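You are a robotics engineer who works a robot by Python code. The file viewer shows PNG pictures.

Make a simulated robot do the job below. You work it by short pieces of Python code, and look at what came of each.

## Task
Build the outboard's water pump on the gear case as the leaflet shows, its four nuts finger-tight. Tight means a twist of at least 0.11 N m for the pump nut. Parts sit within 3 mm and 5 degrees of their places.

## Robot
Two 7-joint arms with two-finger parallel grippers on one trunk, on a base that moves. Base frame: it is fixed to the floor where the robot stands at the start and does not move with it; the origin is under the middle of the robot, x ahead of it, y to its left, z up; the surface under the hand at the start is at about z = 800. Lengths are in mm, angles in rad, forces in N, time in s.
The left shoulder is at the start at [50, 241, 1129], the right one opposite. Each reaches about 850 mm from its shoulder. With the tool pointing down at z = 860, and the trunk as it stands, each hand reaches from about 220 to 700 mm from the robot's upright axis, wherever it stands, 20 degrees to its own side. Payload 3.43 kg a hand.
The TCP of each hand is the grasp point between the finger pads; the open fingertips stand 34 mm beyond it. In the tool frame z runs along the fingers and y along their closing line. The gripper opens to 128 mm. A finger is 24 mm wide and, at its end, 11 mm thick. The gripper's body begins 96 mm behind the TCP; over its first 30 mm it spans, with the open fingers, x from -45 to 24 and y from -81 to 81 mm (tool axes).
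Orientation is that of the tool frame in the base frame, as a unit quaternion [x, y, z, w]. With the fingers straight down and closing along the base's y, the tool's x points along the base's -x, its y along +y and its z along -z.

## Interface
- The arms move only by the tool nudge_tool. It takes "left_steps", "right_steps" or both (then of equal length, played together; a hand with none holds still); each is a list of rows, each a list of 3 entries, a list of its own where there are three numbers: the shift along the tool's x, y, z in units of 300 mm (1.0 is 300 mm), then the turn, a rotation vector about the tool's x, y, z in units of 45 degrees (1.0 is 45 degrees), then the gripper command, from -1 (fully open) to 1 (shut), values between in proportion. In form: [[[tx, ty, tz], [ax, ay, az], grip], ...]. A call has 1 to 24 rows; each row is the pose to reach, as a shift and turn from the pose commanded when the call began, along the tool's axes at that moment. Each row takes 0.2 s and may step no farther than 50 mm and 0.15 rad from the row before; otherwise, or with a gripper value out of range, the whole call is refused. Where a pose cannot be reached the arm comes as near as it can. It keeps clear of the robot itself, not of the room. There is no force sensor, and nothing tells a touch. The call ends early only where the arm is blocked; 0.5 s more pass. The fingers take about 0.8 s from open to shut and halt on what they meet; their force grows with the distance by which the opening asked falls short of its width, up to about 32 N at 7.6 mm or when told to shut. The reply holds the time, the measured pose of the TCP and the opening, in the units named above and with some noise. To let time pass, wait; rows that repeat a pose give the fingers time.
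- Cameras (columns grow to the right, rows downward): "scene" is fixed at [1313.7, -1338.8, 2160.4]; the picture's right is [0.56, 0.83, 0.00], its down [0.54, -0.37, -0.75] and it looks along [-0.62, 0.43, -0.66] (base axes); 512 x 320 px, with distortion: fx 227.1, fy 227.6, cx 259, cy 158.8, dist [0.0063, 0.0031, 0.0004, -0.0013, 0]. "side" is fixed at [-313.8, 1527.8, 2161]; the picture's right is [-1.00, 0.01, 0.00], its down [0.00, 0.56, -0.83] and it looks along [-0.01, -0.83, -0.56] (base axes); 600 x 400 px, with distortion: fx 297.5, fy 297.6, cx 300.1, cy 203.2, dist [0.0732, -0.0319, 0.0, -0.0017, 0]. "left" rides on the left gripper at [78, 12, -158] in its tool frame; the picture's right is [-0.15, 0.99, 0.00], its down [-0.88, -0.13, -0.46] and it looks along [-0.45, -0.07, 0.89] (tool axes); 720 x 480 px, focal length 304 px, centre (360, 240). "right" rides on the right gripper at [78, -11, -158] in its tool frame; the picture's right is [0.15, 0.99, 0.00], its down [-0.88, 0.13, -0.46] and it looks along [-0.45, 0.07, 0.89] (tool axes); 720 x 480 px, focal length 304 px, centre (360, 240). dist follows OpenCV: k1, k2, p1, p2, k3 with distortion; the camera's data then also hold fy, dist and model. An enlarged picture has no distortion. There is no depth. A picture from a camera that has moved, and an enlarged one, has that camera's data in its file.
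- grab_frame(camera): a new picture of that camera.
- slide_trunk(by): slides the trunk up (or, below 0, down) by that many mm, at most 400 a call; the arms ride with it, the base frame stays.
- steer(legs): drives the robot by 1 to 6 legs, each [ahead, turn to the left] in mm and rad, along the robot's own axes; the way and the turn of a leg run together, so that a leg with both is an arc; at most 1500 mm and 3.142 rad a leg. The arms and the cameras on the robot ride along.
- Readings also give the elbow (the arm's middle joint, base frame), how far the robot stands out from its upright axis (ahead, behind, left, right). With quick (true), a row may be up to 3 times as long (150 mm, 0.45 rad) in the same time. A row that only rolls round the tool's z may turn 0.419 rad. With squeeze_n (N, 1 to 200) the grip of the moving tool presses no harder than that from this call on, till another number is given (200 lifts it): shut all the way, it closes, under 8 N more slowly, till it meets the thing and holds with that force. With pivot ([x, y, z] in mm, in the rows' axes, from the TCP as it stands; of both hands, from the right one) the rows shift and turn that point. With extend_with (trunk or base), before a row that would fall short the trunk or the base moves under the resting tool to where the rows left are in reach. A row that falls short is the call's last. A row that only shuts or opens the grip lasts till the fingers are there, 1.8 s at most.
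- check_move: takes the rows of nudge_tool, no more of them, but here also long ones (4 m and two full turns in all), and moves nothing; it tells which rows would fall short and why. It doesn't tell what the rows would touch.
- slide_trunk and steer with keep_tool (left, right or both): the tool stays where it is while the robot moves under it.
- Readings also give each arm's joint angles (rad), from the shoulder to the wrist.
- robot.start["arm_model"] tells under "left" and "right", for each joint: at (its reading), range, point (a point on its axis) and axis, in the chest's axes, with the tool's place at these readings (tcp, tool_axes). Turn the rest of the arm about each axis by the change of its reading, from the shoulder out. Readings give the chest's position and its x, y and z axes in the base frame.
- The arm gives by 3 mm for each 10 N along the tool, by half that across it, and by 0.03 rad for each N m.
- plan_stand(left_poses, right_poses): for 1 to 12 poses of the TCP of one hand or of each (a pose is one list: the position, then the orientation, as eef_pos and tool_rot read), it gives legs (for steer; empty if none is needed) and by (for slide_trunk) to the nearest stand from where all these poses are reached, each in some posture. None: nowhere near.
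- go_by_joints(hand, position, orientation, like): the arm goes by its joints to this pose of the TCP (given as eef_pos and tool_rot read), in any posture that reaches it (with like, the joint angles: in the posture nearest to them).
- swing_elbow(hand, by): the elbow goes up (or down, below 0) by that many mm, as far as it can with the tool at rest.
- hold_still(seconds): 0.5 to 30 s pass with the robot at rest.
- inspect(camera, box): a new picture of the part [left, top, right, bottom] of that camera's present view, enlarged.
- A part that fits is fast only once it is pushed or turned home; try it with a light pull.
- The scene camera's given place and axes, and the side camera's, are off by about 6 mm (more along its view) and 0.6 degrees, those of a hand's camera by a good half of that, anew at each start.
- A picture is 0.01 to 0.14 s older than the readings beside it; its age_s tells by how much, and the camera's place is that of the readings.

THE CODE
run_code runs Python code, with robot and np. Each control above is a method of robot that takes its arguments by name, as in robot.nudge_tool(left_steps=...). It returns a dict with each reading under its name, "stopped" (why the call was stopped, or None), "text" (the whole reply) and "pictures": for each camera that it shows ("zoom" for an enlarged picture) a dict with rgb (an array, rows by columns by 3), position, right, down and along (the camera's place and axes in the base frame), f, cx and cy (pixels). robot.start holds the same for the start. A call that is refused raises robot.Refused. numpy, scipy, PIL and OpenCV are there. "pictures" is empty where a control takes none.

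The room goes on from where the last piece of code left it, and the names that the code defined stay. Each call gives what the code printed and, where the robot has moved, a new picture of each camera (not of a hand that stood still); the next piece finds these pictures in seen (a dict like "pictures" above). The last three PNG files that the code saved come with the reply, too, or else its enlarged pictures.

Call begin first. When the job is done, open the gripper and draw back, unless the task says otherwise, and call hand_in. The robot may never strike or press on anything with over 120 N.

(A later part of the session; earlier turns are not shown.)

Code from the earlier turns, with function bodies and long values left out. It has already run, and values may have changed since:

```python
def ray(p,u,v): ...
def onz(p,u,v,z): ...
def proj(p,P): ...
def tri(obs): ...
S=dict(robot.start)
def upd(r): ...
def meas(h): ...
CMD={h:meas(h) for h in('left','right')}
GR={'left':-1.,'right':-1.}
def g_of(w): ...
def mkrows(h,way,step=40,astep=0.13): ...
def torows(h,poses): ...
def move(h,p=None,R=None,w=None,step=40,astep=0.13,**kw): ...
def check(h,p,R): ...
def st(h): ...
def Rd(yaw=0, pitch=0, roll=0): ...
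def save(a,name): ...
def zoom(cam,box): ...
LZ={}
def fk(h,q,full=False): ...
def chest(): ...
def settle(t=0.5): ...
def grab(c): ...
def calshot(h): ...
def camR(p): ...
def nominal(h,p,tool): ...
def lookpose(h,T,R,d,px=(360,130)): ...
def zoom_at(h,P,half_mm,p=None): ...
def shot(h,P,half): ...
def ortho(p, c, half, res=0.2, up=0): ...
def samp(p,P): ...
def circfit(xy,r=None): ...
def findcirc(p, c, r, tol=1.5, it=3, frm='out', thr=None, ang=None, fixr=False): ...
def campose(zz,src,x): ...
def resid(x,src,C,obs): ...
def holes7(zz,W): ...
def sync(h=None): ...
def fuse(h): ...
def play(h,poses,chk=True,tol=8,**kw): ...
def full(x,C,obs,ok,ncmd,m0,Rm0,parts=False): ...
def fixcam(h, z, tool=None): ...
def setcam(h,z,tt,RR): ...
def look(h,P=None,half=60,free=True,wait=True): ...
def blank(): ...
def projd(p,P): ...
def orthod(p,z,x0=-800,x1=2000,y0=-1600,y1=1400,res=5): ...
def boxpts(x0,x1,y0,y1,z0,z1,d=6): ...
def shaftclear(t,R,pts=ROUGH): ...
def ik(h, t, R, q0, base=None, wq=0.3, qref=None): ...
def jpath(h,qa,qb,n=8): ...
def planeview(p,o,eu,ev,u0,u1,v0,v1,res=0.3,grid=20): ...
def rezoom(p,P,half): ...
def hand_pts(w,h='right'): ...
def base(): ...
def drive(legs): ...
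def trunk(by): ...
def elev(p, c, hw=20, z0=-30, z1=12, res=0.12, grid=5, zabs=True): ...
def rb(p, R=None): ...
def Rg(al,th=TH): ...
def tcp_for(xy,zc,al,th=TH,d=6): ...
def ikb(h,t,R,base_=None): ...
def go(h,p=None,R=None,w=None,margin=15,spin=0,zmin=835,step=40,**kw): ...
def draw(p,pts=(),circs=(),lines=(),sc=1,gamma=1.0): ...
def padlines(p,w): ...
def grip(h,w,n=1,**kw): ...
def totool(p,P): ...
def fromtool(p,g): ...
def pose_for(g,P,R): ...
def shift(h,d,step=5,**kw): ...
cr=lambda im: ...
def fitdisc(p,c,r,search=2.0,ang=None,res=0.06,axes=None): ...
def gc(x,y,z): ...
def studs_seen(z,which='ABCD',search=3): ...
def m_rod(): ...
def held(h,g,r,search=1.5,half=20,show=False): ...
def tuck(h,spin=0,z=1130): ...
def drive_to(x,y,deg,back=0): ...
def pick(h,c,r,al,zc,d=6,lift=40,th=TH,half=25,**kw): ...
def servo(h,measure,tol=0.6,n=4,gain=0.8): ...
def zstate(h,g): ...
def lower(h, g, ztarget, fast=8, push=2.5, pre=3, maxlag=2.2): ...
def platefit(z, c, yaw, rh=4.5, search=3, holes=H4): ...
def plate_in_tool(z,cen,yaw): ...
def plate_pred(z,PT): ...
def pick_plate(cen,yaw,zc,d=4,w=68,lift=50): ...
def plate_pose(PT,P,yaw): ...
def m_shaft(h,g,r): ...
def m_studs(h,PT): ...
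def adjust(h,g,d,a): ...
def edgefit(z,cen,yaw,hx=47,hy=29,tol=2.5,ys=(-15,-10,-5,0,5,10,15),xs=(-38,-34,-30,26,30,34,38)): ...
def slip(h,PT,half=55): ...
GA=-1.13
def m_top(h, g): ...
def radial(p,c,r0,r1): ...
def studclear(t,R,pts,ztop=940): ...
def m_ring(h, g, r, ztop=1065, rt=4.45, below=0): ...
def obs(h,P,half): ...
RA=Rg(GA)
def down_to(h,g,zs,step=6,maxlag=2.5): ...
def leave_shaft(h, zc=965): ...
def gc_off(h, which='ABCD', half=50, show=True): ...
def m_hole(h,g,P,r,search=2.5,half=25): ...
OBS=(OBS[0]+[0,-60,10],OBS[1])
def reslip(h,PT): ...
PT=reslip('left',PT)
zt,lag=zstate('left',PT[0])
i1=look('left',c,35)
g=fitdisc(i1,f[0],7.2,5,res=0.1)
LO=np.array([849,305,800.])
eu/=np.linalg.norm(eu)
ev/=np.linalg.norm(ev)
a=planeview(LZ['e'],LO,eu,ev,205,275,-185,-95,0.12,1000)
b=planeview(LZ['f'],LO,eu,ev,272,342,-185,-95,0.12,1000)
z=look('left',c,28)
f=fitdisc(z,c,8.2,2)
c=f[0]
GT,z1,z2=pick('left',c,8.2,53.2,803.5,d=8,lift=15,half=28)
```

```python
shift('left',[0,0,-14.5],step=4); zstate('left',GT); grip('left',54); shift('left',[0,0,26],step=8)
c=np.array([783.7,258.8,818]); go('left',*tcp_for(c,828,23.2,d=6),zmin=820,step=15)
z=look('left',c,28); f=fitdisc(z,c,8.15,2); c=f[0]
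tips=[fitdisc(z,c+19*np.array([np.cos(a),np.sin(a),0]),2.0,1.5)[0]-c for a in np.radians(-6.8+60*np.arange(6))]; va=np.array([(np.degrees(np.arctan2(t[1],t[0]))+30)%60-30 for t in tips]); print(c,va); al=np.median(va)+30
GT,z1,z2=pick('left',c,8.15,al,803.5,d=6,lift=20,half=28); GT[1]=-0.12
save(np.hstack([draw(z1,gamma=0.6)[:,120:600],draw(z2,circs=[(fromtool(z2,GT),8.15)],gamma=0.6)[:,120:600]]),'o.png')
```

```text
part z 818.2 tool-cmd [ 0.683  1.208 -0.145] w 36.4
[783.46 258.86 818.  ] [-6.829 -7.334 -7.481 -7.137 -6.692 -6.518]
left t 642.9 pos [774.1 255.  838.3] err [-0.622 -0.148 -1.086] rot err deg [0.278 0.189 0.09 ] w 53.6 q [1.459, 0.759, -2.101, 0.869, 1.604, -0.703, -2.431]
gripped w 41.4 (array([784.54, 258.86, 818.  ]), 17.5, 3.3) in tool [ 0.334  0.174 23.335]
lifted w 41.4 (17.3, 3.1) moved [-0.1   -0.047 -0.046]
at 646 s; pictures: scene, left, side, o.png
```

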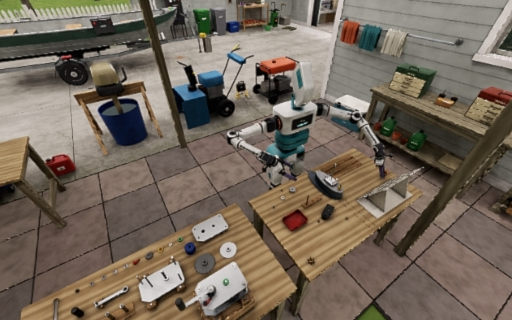

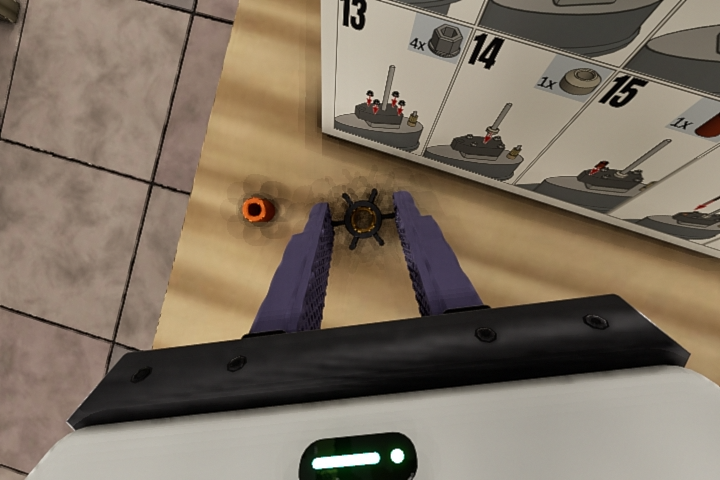

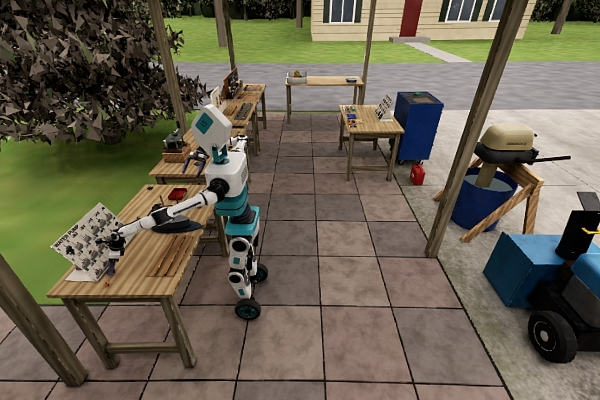

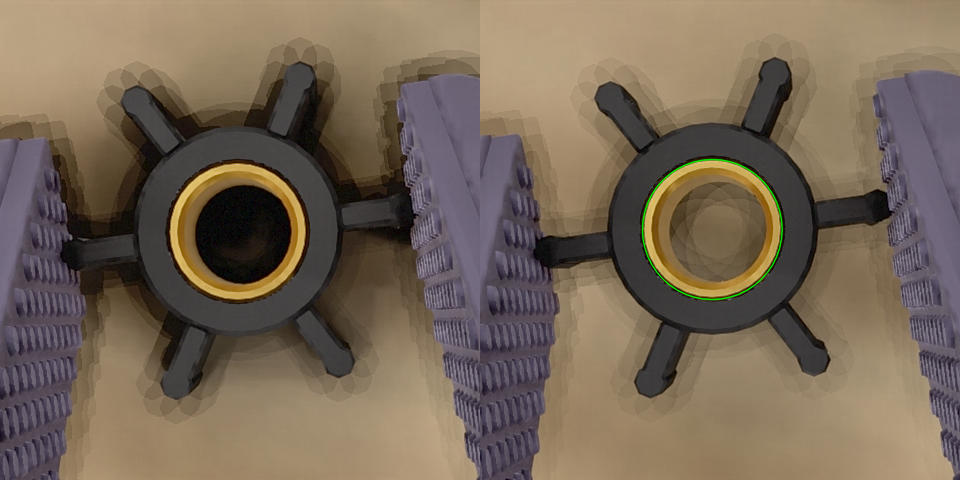

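```python
GT[1]=0.05
print(ikb('right',*OBS)); go('right',*OBS)
go('left',[740,230,920],step=15,zmin=815); go('left',[620,20,1050],RA,step=20); go('left',*pose_for(GT,gc(-20,80,1115),RA),step=20); go('left',*pose_for(GT,gc(-0.3,0.2,1115),RA),step=20)
go('left',*pose_for(GT,gc(-0.3,0.2,1088),RA),margin=5,step=8)
z=servo('left',m_ring('left',GT,8.15))
save(np.hstack([draw(z,circs=[(z['rc'],4.45),(z['c'],8.15)],gamma=0.7)[:,120:600],obs('right',gc(0,0,1075),35)]),'o.png')
```

```text
[array([ 1.58,  0.89, -1.65,  1.5 ,  2.37, -1.04, -1.18])]
  part [ 619.246 -195.355 1087.9  ] ring fit [ 0.36 -0.66] (0.6, 1.7) target (array([ 620.626, -193.195, 1065.   ]), 1.4, 2.8)
  off [  1.38   2.16 -22.9 ]
  part [ 620.434 -194.242 1088.759] ring fit [-0.78 -1.08] (0.6, 1.8) target (array([ 622.594, -192.082, 1065.   ]), 1.4, 2.7)
  off [  2.16    2.16  -23.759]
  part [ 621.445 -193.338 1088.71 ] ring fit [-0.84 -1.2 ] (0.7, 2.2) target (array([ 622.285, -191.178, 1065.   ]), 1.3, 2.5)
  off [  0.84   2.16 -23.71]
  part [ 622.298 -192.022 1088.321] ring fit [-0.78 -1.02] (0.6, 1.9) target (array([ 624.458, -189.862, 1065.   ]), 1.6, 3.2)
  off [  2.16    2.16  -23.321]
not converged
at 662 s; pictures: scene, right, left, side, o.png
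```

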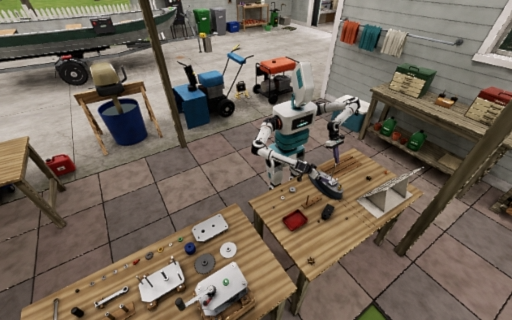

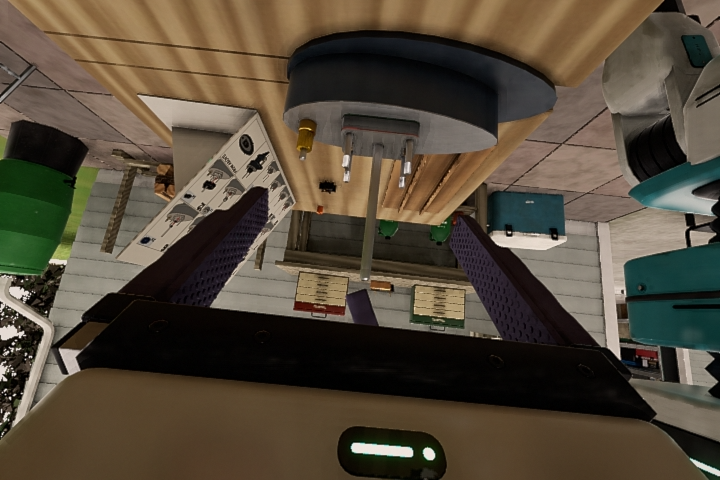

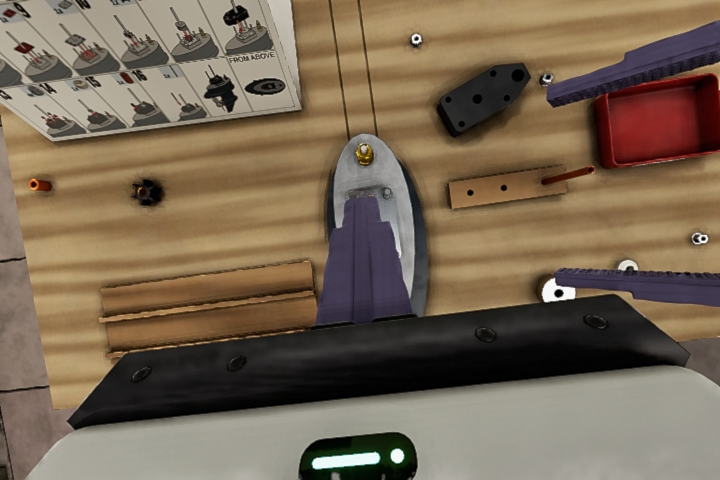

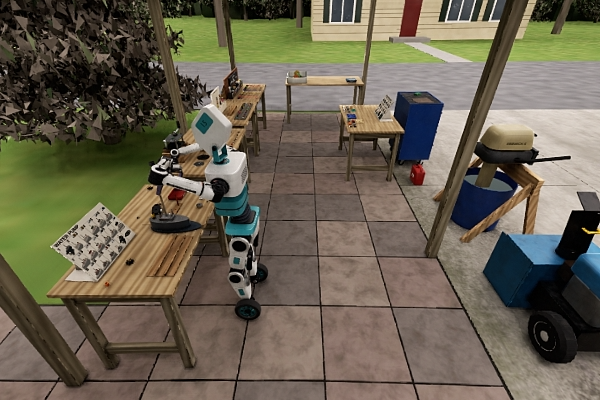

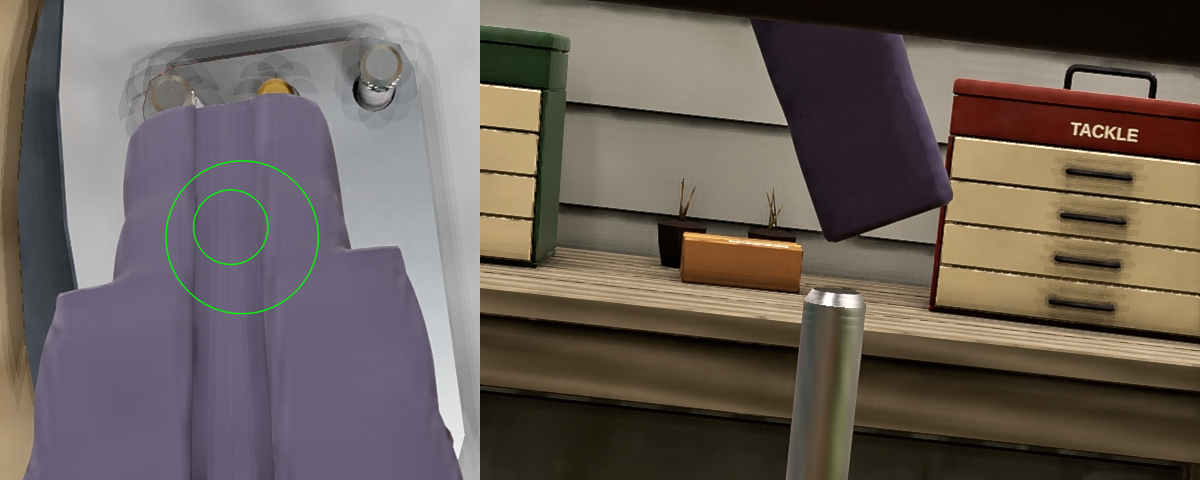

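```python
print(S['left_gripper_width']); w=look('left',free=False,wait=False); c=onz(w,146,191,818); print(c)
go('left',CMD['left'][0]+[0,0,25],margin=3); go('left',[620,20,1060],w=56); go('left',[c[0]-90,c[1]-10,940],Rg(10,25)); i1=look('left',c,35)
go('left',*tcp_for(c,870,10,d=8))
z=look('left',c,32); f=fitdisc(z,c,8.15,8,res=0.1); c=fitdisc(z,f[0],8.15,1.5)[0]; g=fitdisc(i1,c,8.15,4,res=0.1); print(f,tri([(z,*proj(z,c)),(i1,*proj(i1,g[0]))]))
save(np.hstack([planeview(z,c,np.array([0,-1.,0]),np.array([-1.,0,0]),-28,28,-28,28,0.117,5)[:478],draw(i1,gamma=0.5)[:478,120:600]]),'o.png')
```

```text
0.2
[730.664 155.046 818.   ]
(array([730.664, 161.646, 818.   ]), 16.7, 14.9) (array([730.625, 162.021, 816.233]), [0.27, 0.27])
at 668 s; pictures: scene, left, side, o.png
```

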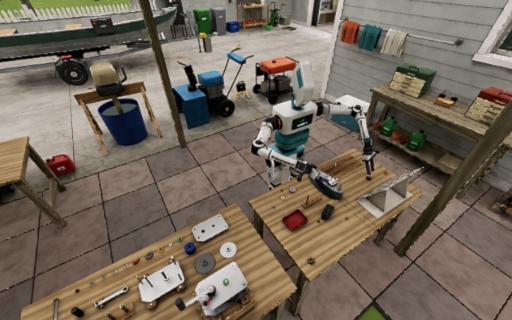

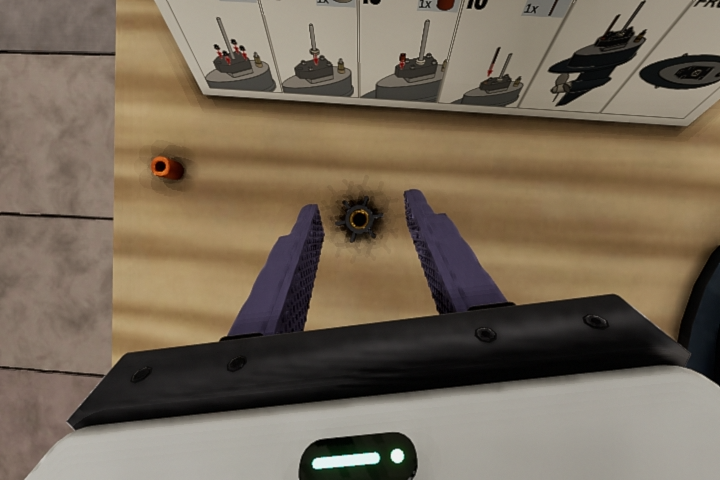

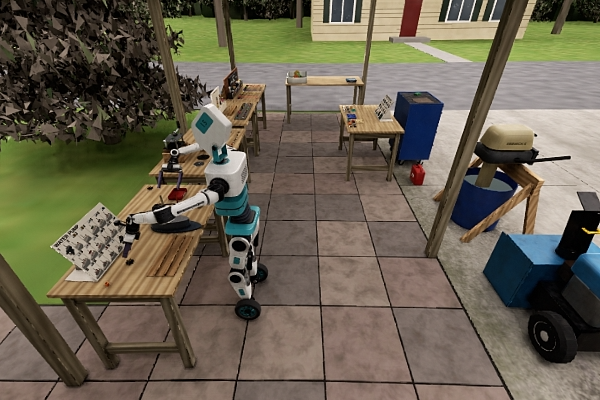

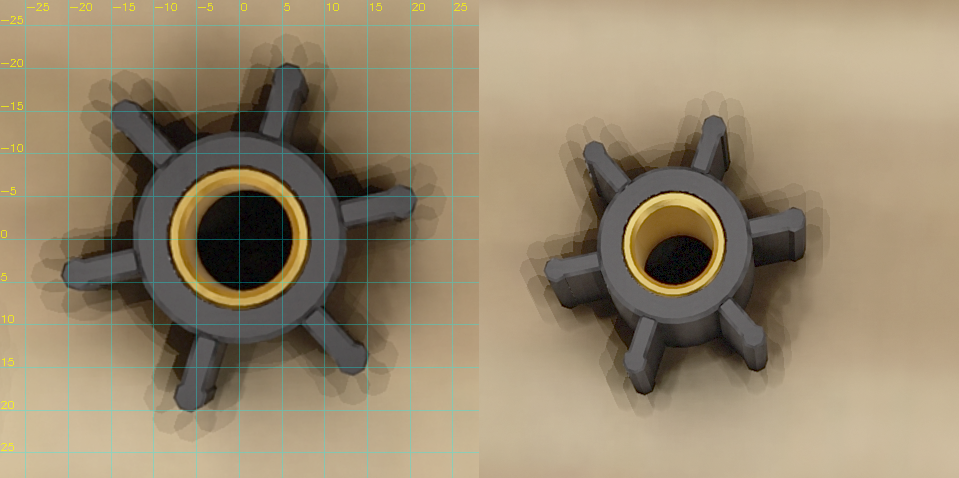

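```python
_play=play
HOLD={'left':None,'right':None}
def play(h,poses,**kw):
    r=_play(h,poses,**kw)
    if HOLD[h] is not None and GR[h]>0.99 and abs(S[h+'_gripper_width']-HOLD[h])>0.9: raise RuntimeError('the opening changed: %.1f'%S[h+'_gripper_width'])
    return r
c[2]=817.5
tips=[fitdisc(z,c+19*np.array([np.cos(a),np.sin(a),0]),2.0,1.5)[0]-c for a in np.radians(-17+60*np.arange(6))]; va=np.array([(np.degrees(np.arctan2(t[1],t[0]))+30)%60-30 for t in tips]); print(c,va); al=np.median(va)+60
go('left',*tcp_for(c,860,al,d=8.5),w=50); go('left',*tcp_for(c,826,al,d=8.5),zmin=820,step=15)
z=look('left',c,28); c=fitdisc(z,c,8.15,2)[0]
GT,z1,z2=pick('left',c,8.15,al,802.7,d=8.5,lift=8,half=28); HOLD['left']=S['left_gripper_width']
for i in range(3): settle(3); z=held('left',GT,8.15,half=28)
for w in(36.4,39.5):
    t,R=pose_for(GT,gc(0,0,914),Rg(GA-30)); print(w,studclear(t,R,hand_pts(w-1.4)),ikb('left',t,R))
save(draw(z,circs=[(fromtool(z,GT),8.15)],gamma=0.6)[:,120:600],'o.png')
```

```text
[730.604 161.646 817.5  ] [-17.093 -17.695 -17.935 -17.463 -16.351 -16.68 ]
left t 673.1 pos [721.2 153.9 838.6] err [ 0.547 -0.51   0.014] rot err deg [ 0.064  0.234 -0.053] w 49.9 q [1.534, 0.723, -2.126, 1.297, 1.197, -0.97, -1.511]
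gripped w 36.5 (array([729.584, 163.086, 817.5  ]), 16.7, 3.2) in tool [ 1.854 -0.231 24.394]
lifted w 36.5 (17.0, 2.9) moved [0.003 0.085 0.001]
  top at [728.5   161.993 825.247] moved in tool [0. 0. 0.] (17.1, 2.4) tool-cmd [-0.609 -0.482  0.009] w 36.5
  top at [728.503 161.989 825.247] moved in tool [ 0. -0. -0.] (17.1, 2.4) tool-cmd [-0.606 -0.486  0.009] w 36.5
  top at [728.499 161.986 825.246] moved in tool [-0.  0.  0.] (17.1, 2.4) tool-cmd [-0.61  -0.488  0.009] w 36.5
36.4 [16.6  0.3  5.6 28.1] [array([ 1.5 ,  0.5 , -1.75,  1.85,  1.08, -1.12, -2.15])]
39.5 [17.9  0.1  4.7 29. ] [array([ 1.5 ,  0.5 , -1.75,  1.85,  1.08, -1.12, -2.15])]
at 687 s; pictures: scene, left, side, o.png
```

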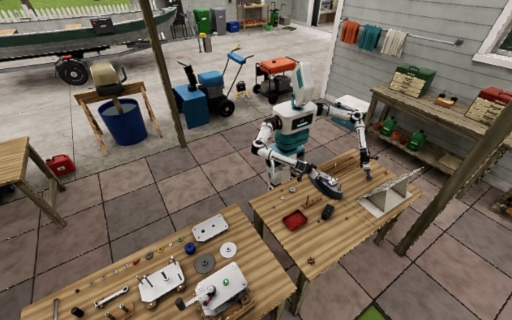

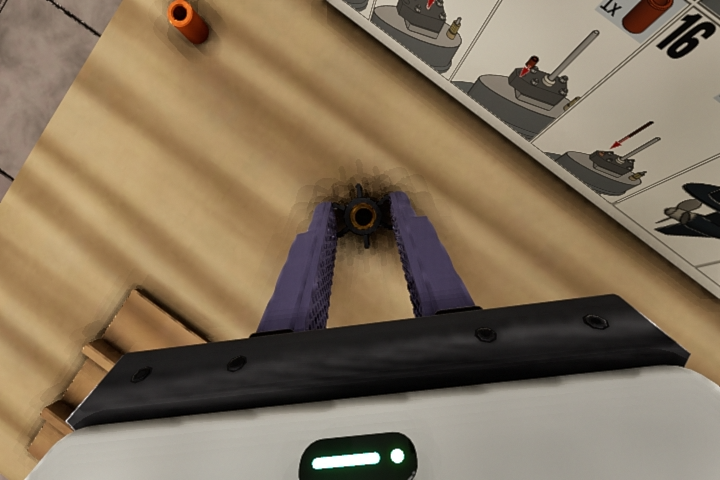

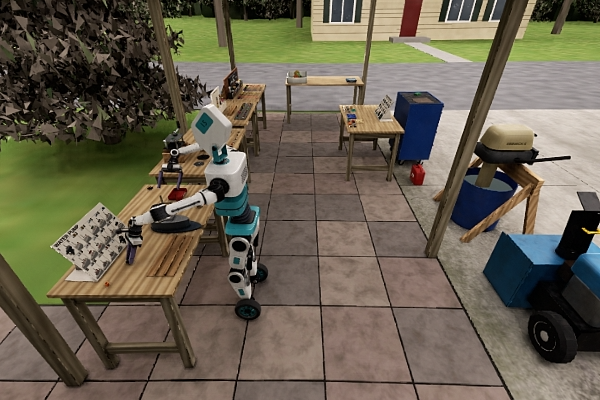

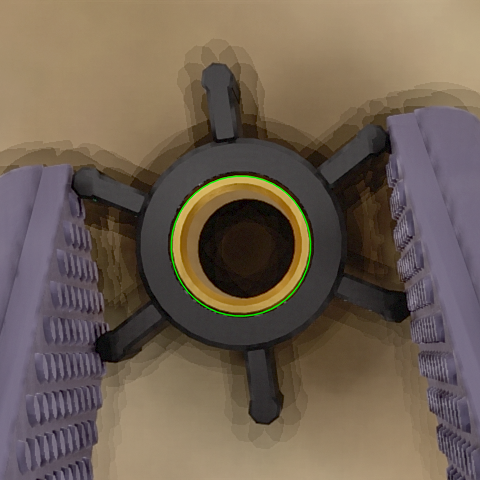

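```python
RI=Rg(GA-30)
def hcheck(h,g,r,half=28):
    z=look(h,fromtool({'tool':CMD[h]},g),half); c=fitdisc(z,fromtool(z,g),r,1.5); m=totool(z,c[0])-g; print('  grip',m,c[1:],S[h+'_gripper_width']); assert np.linalg.norm(m)<0.9 and c[1]>5; return z
def carry(h,g,r,way,step=12,half=28):
    for P,R in way:
        p,R=pose_for(g,P,R); ang=(CMD[h][1].inv()*R).magnitude(); d=np.linalg.norm(p-CMD[h][0])
        go(h,p,R,step=min(step,max(0.05,d)/max(1,ang/0.06)),zmin=805,margin=5); z=hcheck(h,g,r,half)
    return z
z=carry('left',GT,8.15,[([680,100,835],Rg(5)),([660,20,840],RI),([650,-20,960],RI),([630,-100,1112],RI),(gc(-0.3,0.2,1112),RI),(gc(-0.3,0.2,1088),RI)])
z=servo('left',m_ring('left',GT,8.15))
save(np.hstack([draw(z,circs=[(z['rc'],4.45),(z['c'],8.15)],gamma=0.7)[:,120:600],obs('right',gc(0,0,1075),35)]),'o.png')
```

```text
grip [-0.005  0.06  -0.002] (15.8, 2.6) 36.5
  grip [-0.019  0.082 -0.009] (15.8, 2.7) 36.5
  grip [0.01  0.134 0.005] (15.2, 2.6) 36.5
  grip [0.01  0.134 0.005] (14.0, 2.5) 36.5
  grip [ 0.158 -0.176  0.074] (14.5, 2.5) 36.5
  grip [-0.018  0.082 -0.009] (13.8, 2.5) 36.5
  part [ 619.514 -195.173 1088.112] ring fit [0.18 0.12] (14.1, 2.2) target (array([ 618.614, -195.653, 1065.   ]), 13.7, 3.5)
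  off [ -0.9    -0.48  -23.112]
  part [ 619.072 -196.529 1088.902] ring fit [0.18 0.12] (14.3, 2.2) target (array([ 618.892, -196.049, 1065.   ]), 13.6, 3.3)
  off [ -0.18    0.48  -23.902]
at 706 s; pictures: scene, left, side, o.png
```

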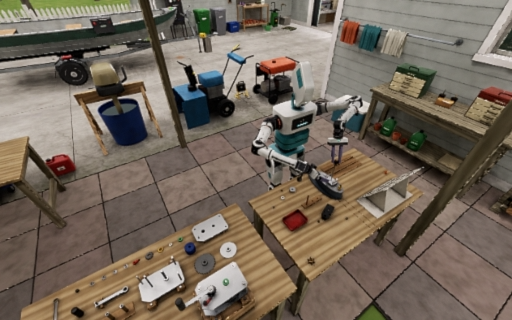

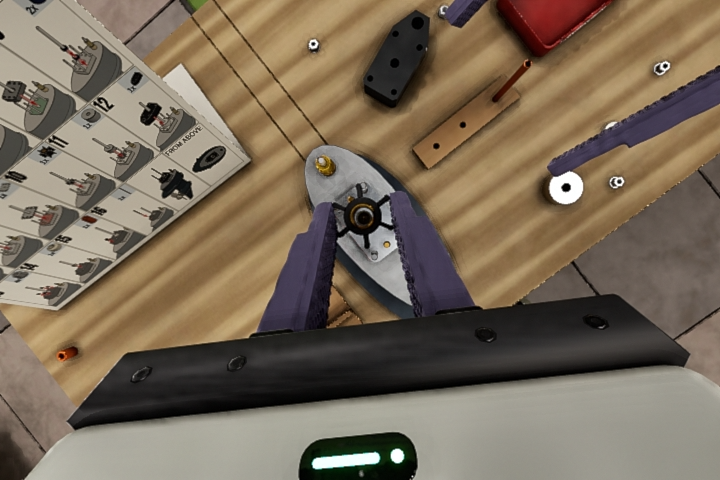

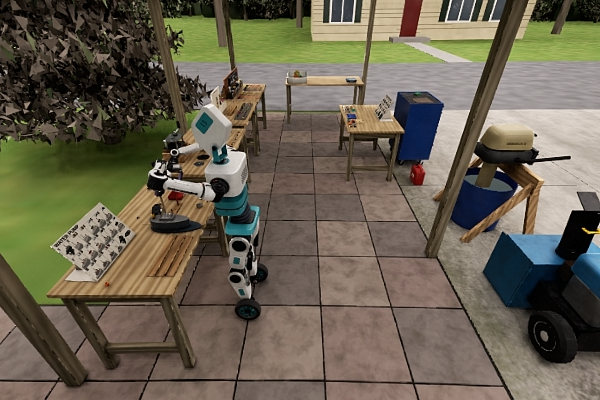

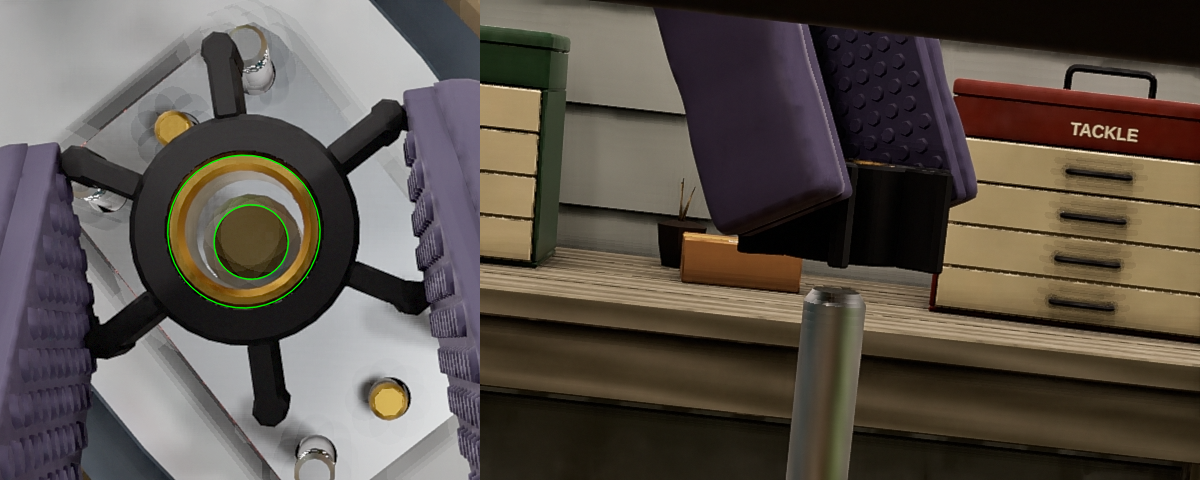

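```python
shift('left',[-0.2,0.2,-28],step=2); zt,lag=zstate('left',GT); assert lag<2.5
down_to('left',GT,[1005,958],step=6); down_to('left',GT,[940,925,916],step=3)
z=look('left',gc(0,0,925),45,free=False,wait=False)
save(np.hstack([draw(z,gamma=0.7)[:,60:660],obs('right',gc(-10,0,915),40)]),'o.png')
```

```text
part z 1060.9 tool-cmd [-0.189  0.1    0.454] w 36.5
  part z 1006.1 tool-cmd [-0.296  0.363  1.036] w 36.5
  part z 956.4 tool-cmd [-0.943  0.173 -1.6  ] w 36.5
  part z 939.6 tool-cmd [-0.677  1.373 -0.346] w 36.5
  part z 924.1 tool-cmd [-1.049  0.671 -0.848] w 36.5
  part z 915.9 tool-cmd [-0.744  0.565 -0.094] w 36.5
at 721 s; pictures: scene, left, side, o.png
```

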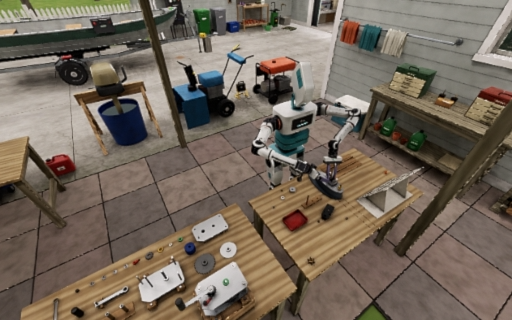

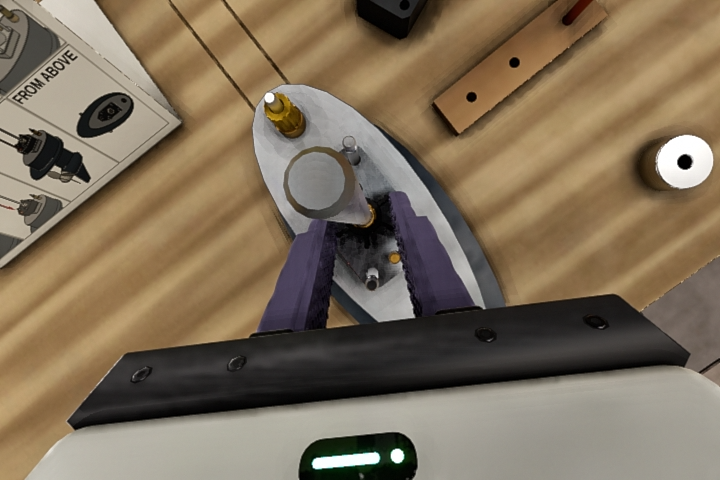

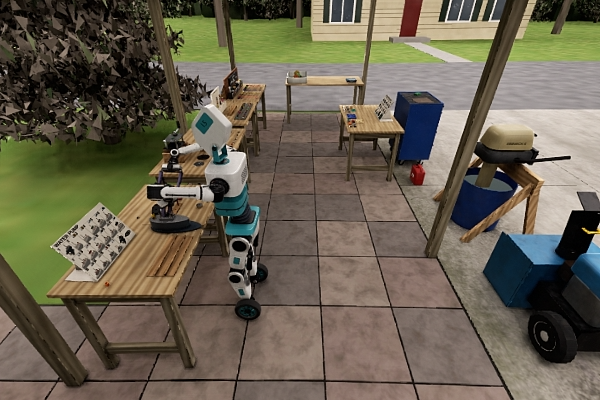

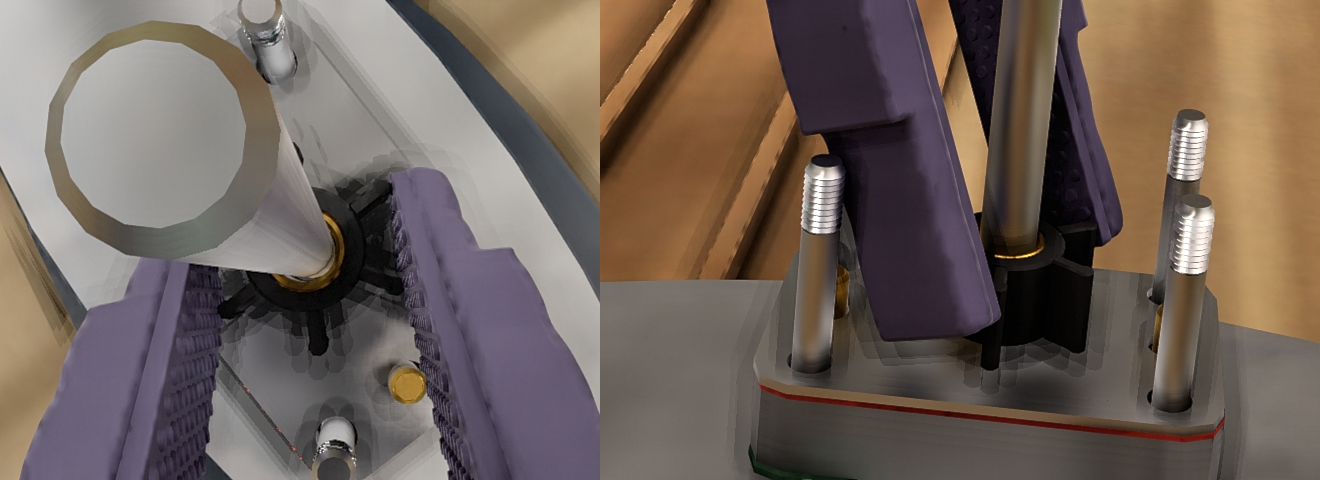

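```python
down_to('left',GT,[913.3],step=1.5); HOLD['left']=None
grip('left',40.5); settle(); print(S['left_gripper_width']); shift('left',[0,0,25],step=4); leave_shaft('left')
go('left',CMD['left'][0]+[-35,25,0],margin=8); z=look('left',gc(0,0,910),45)
save(np.hstack([draw(z,gamma=0.7)[:,60:660],obs('right',gc(0,0,905),40)]),'o.png')
```

```text
part z 913.9 tool-cmd [-0.225  0.631  0.652] w 36.5
40.4
at 729 s; pictures: scene, left, side, o.png
```

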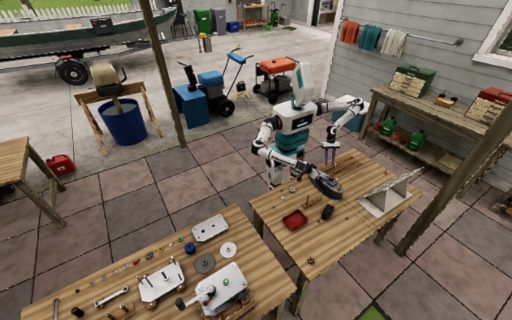

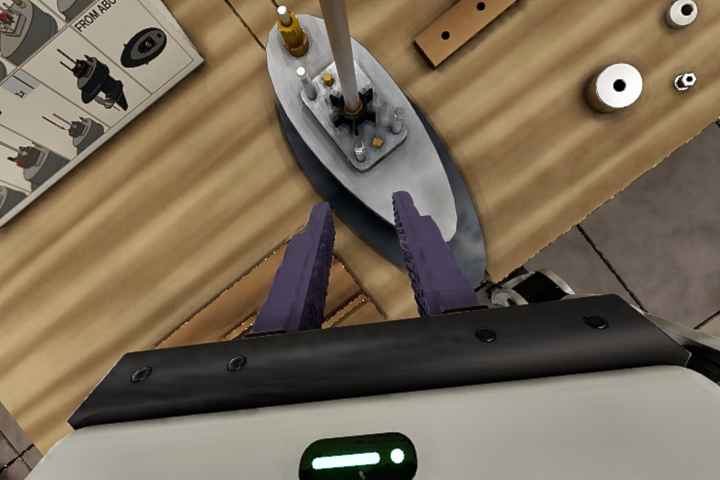

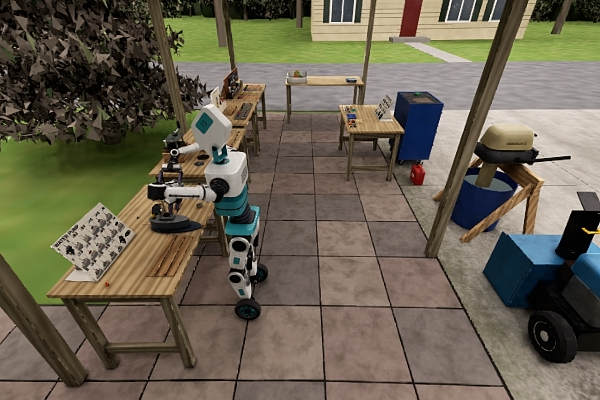

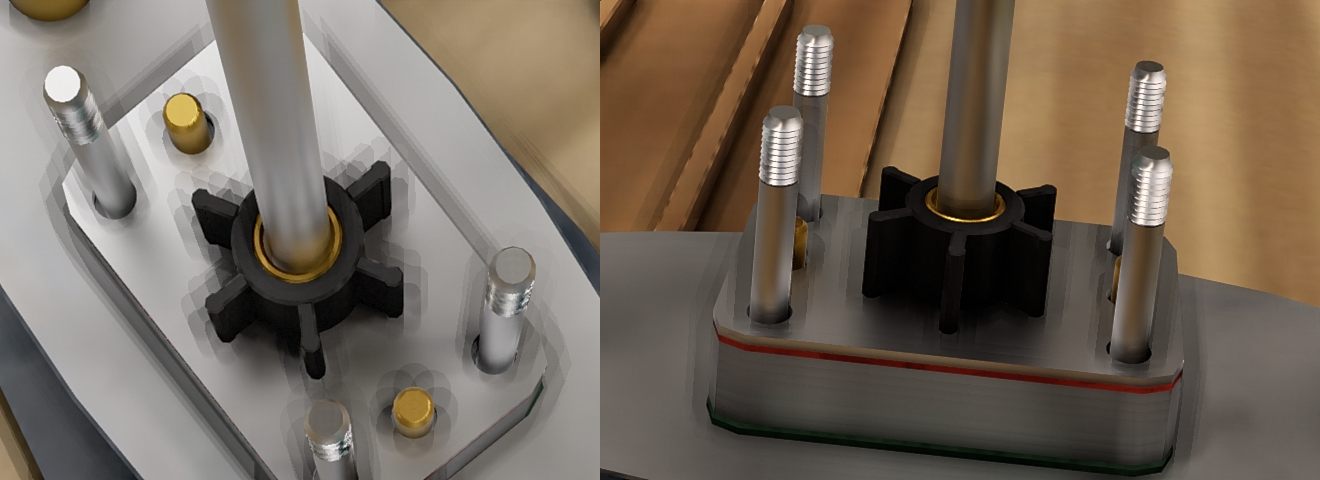

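```python
go('left',[520,-30,1050],w=128); go('left',[540,0,1060],Rd(-130,10)); R=Rd(-80,50); OBL=(lookpose('left',gc(0,0,905),R,380,(360,140)),R); go('left',*OBL)
c=np.array([476.6,-450.7,820.5])
go('right',[560,-420,1000],Rd(100,20)); go('right',[520,-450,950],Rd(170,-15),w=62); go('right',*tcp_for(c,870,0,d=7)); go('right',*tcp_for(c,830,0,d=7),zmin=820,step=15)
z=look('right',c,30); f=fitdisc(z,c,6.9,3); print(f,radial(z,f[0],5,26)); c=f[0]
save(draw(z,circs=[(c,6.9),(c,23.7)]),'o.png')
```

```text
(array([ 476.6, -450.7,  820.5]), 15.1, 7.0) [(5.1, 8), (5.3, 9), (5.4, 9), (5.85, 9), (6.0, 10), (6.1, 11), (6.45, 67), (7.0, 150), (7.65, 5), (23.05, 11), (23.5, 46), (23.65, 38), (23.75, 36), (23.9, 34), (24.4, 6), (24.75, 4), (25.15, 6), (25.35, 4), (25.5, 5), (25.8, 5)]
at 742 s; pictures: scene, right, left, side, o.png
```

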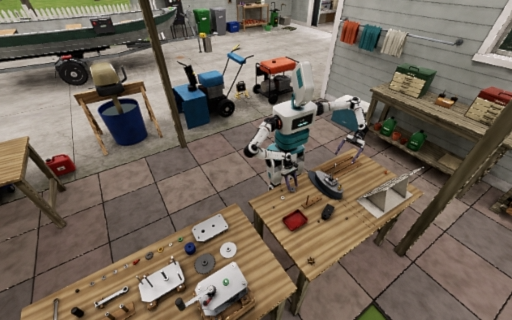

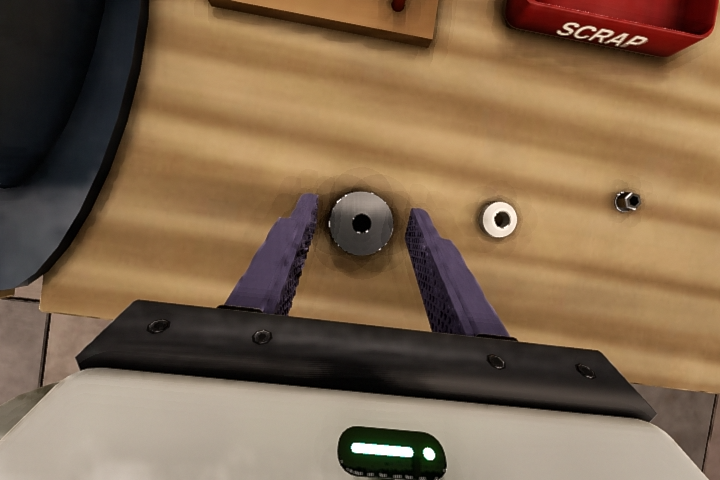

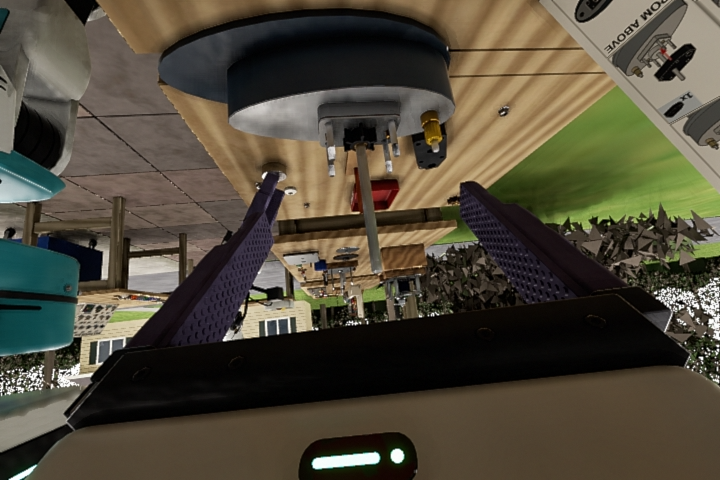

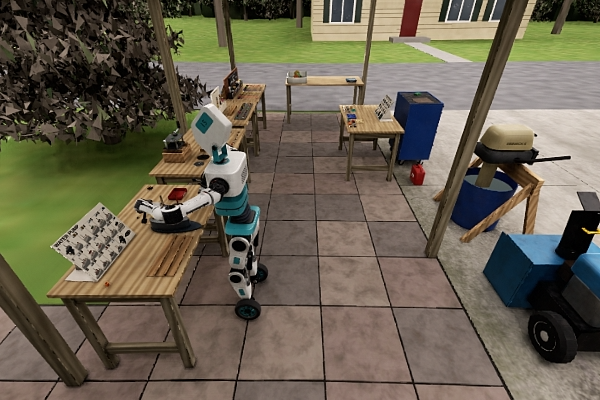

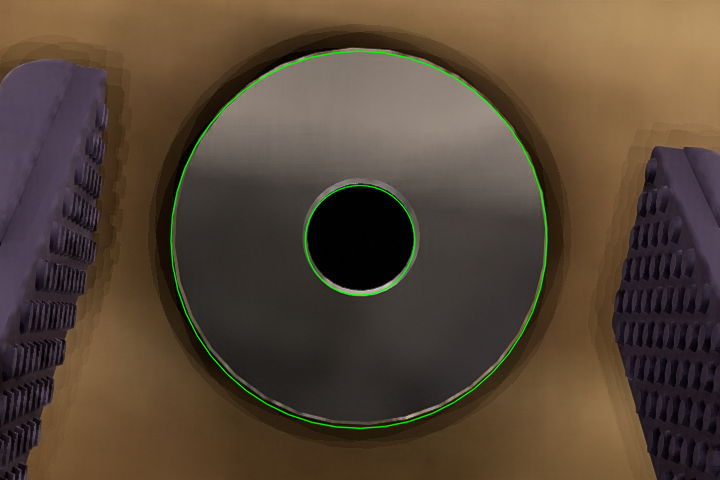

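```python
c=fitdisc(z,c,23.7,2)[0]; print(c,radial(z,c,5,26))
GT,z1,z2=pick('right',c,23.7,0,803,d=7,lift=8,half=32); HOLD['right']=S['right_gripper_width']
settle(3); hcheck('right',GT,23.7,32)
z=carry('right',GT,23.7,[([500,-420,900],RA),([560,-340,1020],RA),([600,-270,1112],RA),(gc(-0.3,0,1112),RA),(gc(-0.3,0,1090),RA)],half=32)
def m_ring(h,g,r,ztop=1065,rt=4.45,below=0,half=20):
    def m():
        z=look(h,fromtool({'tool':CMD[h]},g),half); c=fromtool(z,g); cf=fitdisc(z,c-[0,0,below],r,1.2); rc=fitdisc(z,[c[0],c[1],ztop],rt,2.2); print('  part',c,'ring fit',(cf[0]-c)[:2],cf[1:],'target',rc); z['c']=c; z['rc']=rc[0]
        assert rc[1]>5,'target not seen'
        return rc[0]-c,z
    return m
z=servo('right',m_ring('right',GT,23.7,half=28))
save(np.hstack([draw(z,circs=[(z['rc'],4.45),(z['c'],23.7)],gamma=0.7)[:,120:600],obs('left',gc(0,0,1075),35)]),'o.png')
```

```text
[ 477.02 -450.76  820.5 ] [(5.25, 10), (5.45, 9), (5.55, 9), (5.7, 9), (5.85, 8), (6.05, 10), (6.2, 10), (6.65, 246), (7.4, 62), (23.3, 68), (23.7, 152), (24.2, 6), (24.35, 6), (24.55, 5), (24.75, 5), (25.0, 6), (25.15, 5), (25.4, 5), (25.5, 5), (25.85, 4)]
right t 743.9 pos [ 466.5 -449.6  837.4] err [-0.027  1.16  -1.486] rot err deg [-0.    -0.182  0.   ] w 61.9 q [1.419, 0.998, -2.173, 2.299, 0.482, -1.091, -1.504]
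gripped w 46.4 (array([ 477.92, -450.94,  820.5 ]), 16.4, 4.4) in tool [ 2.295 -0.109 19.588]
lifted w 46.4 (13.8, 3.5) moved [0.   0.06 0.  ]
  grip [-0.  0. -0.] (13.8, 3.1) 46.4
  grip [ 0.054 -0.001  0.026] (9.9, 2.7) 46.4
  grip [ 0.108 -0.062  0.051] (11.2, 2.9) 46.4
  grip [ 0.053 -0.061  0.025] (11.3, 2.9) 46.4
  grip [ 0.054 -0.001  0.025] (9.9, 2.7) 46.4
  grip [ 0.054 -0.001  0.025] (10.3, 2.7) 46.4
  part [ 619.172 -197.313 1090.42 ] ring fit [0.06 0.  ] (9.9, 2.3) target (array([ 618.692, -197.013, 1065.   ]), 13.7, 4.3)
  off [ -0.48   0.3  -25.42]
at 764 s; pictures: scene, right, side, o.png
```

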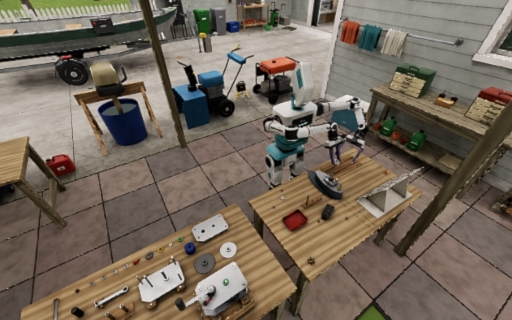

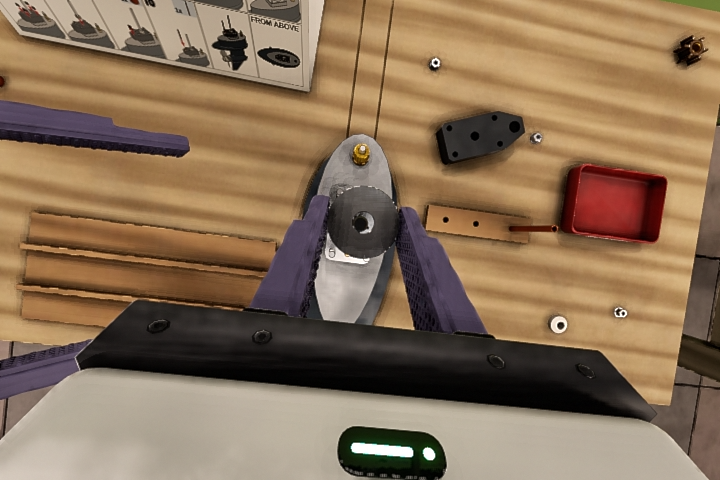

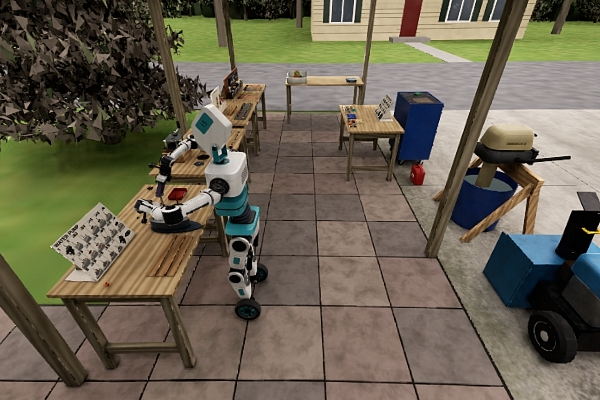

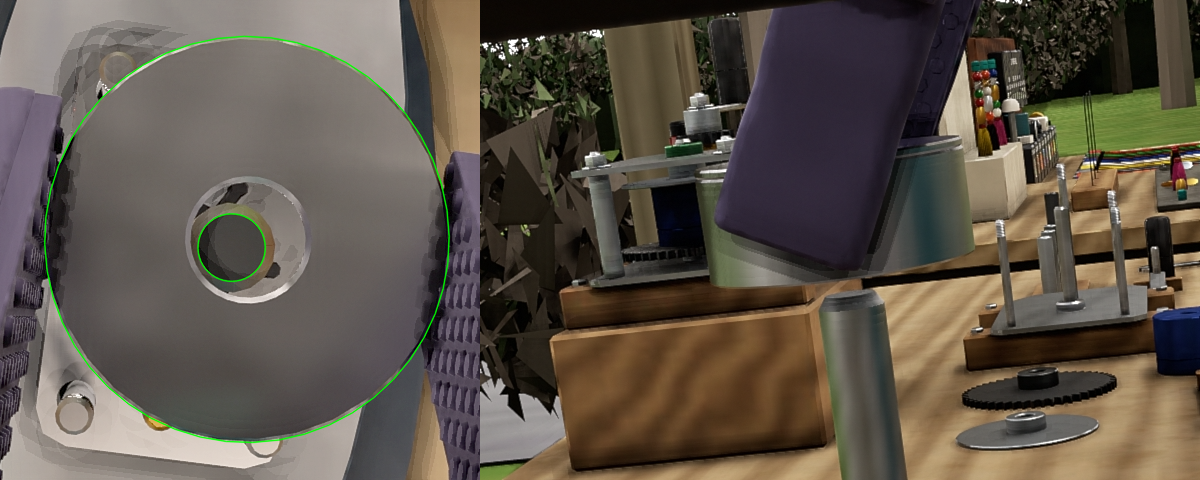

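```python
shift('right',[-0.3,0.2,-19],step=5); z=servo('right',m_ring('right',GT,23.7,half=28))
shift('right',[0,0,-14],step=2); zt,lag=zstate('right',GT); assert lag<2.5
down_to('right',GT,[1000,960,937],step=6)
z=servo('right',m_top('right',GT),tol=0.6,n=3)
a=obs('left',gc(0,0,915),35)
down_to('right',GT,[929],step=1.5)
zt=lower('right',GT,915.5,fast=2,push=2.2)
save(np.hstack([a,obs('left',gc(0,0,910),35)]),'o.png')
```

```text
part [ 618.53  -195.98  1071.241] ring fit [ 0.06 -0.06] (10.2, 2.4) target (array([ 618.71, -196.34, 1065.  ]), 7.5, 2.1)
  off [ 0.18  -0.36  -6.241]
  part z 1056.8 tool-cmd [ 0.116  0.231 -0.396] w 46.4
  part z 999.1 tool-cmd [-0.618 -0.379 -0.912] w 46.4
  part z 959.5 tool-cmd [-0.004  0.334 -0.502] w 46.4
  part z 936.4 tool-cmd [ 0.846 -0.802 -0.653] w 46.4
  part [ 619.228 -196.918  936.631] shaft (array([ 618.868, -196.518, 1065.   ]), 16.3, 9.4)
  off [ -0.36    0.4   128.369]
  part z 928.3 tool-cmd [-0.165  0.61  -0.755] w 46.4
  part z 918.4 tool-cmd [-0.49  -0.124 -0.059] w 46.4
  part z 917.3 tool-cmd [0.42  0.174 0.298] w 46.4
  part z 917.1 tool-cmd [-0.324  1.128  1.529] w 46.4
  part z 917.0 tool-cmd [-0.364  1.095  2.977] w 46.4
at 782 s; pictures: scene, right, side, o.png
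```

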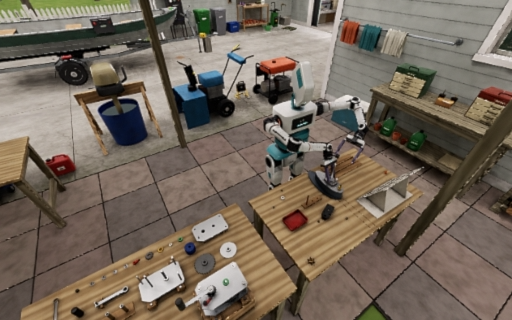

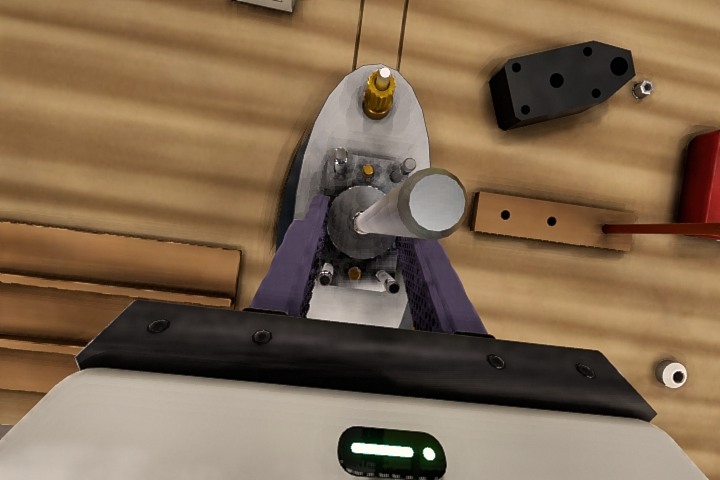

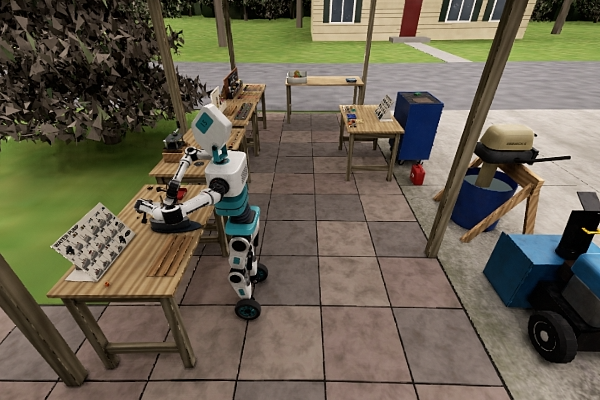

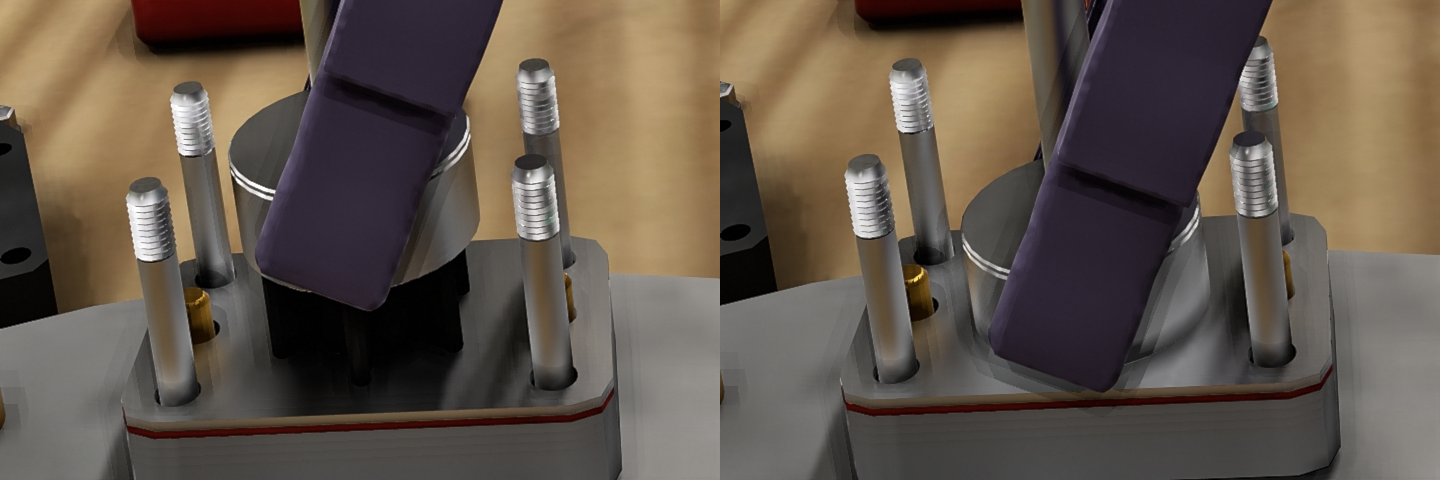

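```python
HOLD['right']=None; shift('right',[0,0,2.5],chk=False); grip('right',58); shift('right',[0,0,25],step=5); leave_shaft('right')
ob=look('left',gc(0,0,905),35)
go('right',CMD['right'][0]+[-30,0,10],margin=8); go('right',[570,-340,1010]); go('right',[700,-370,960],w=100); c=np.array([776.7,-369.5,831]); h1=look('right',c,70)
go('right',*tcp_for(c,880,0,d=8)); z=look('right',c,75); st('right')
f=fitdisc(z,c,7,4,res=0.1); g=fitdisc(h1,f[0],7,4,res=0.1); print(f,radial(z,f[0],4,10),tri([(z,*proj(z,f[0])),(h1,*proj(h1,g[0]))]))
save(np.hstack([planeview(z,f[0],np.array([0,-1.,0]),np.array([-1.,0,0]),-70,95,-60,60,0.25,10)[:480],elev(ob,gc(0,0,905),40,-30,28,0.12)[:480]]),'o.png')
```

```text
right t 792.3 pos [ 766.4 -368.6  914.8] err [ 0.882  1.    -0.798] rot err deg [ 0.226  0.16  -0.224] w 100.4 q [1.545, 0.33, -1.883, 1.129, 1.342, -0.963, -2.255]
(array([ 776.1, -369.8,  831. ]), 9.3, 8.6) [(4.15, 7), (4.35, 6), (4.55, 6), (4.7, 7), (5.15, 7), (5.55, 9), (5.65, 11), (5.8, 11), (6.3, 32), (6.45, 30), (6.8, 56), (6.9, 55)] (array([ 776.079, -369.259,  830.787]), [0.55, 0.55])
at 792 s; pictures: scene, right, side, o.png
```

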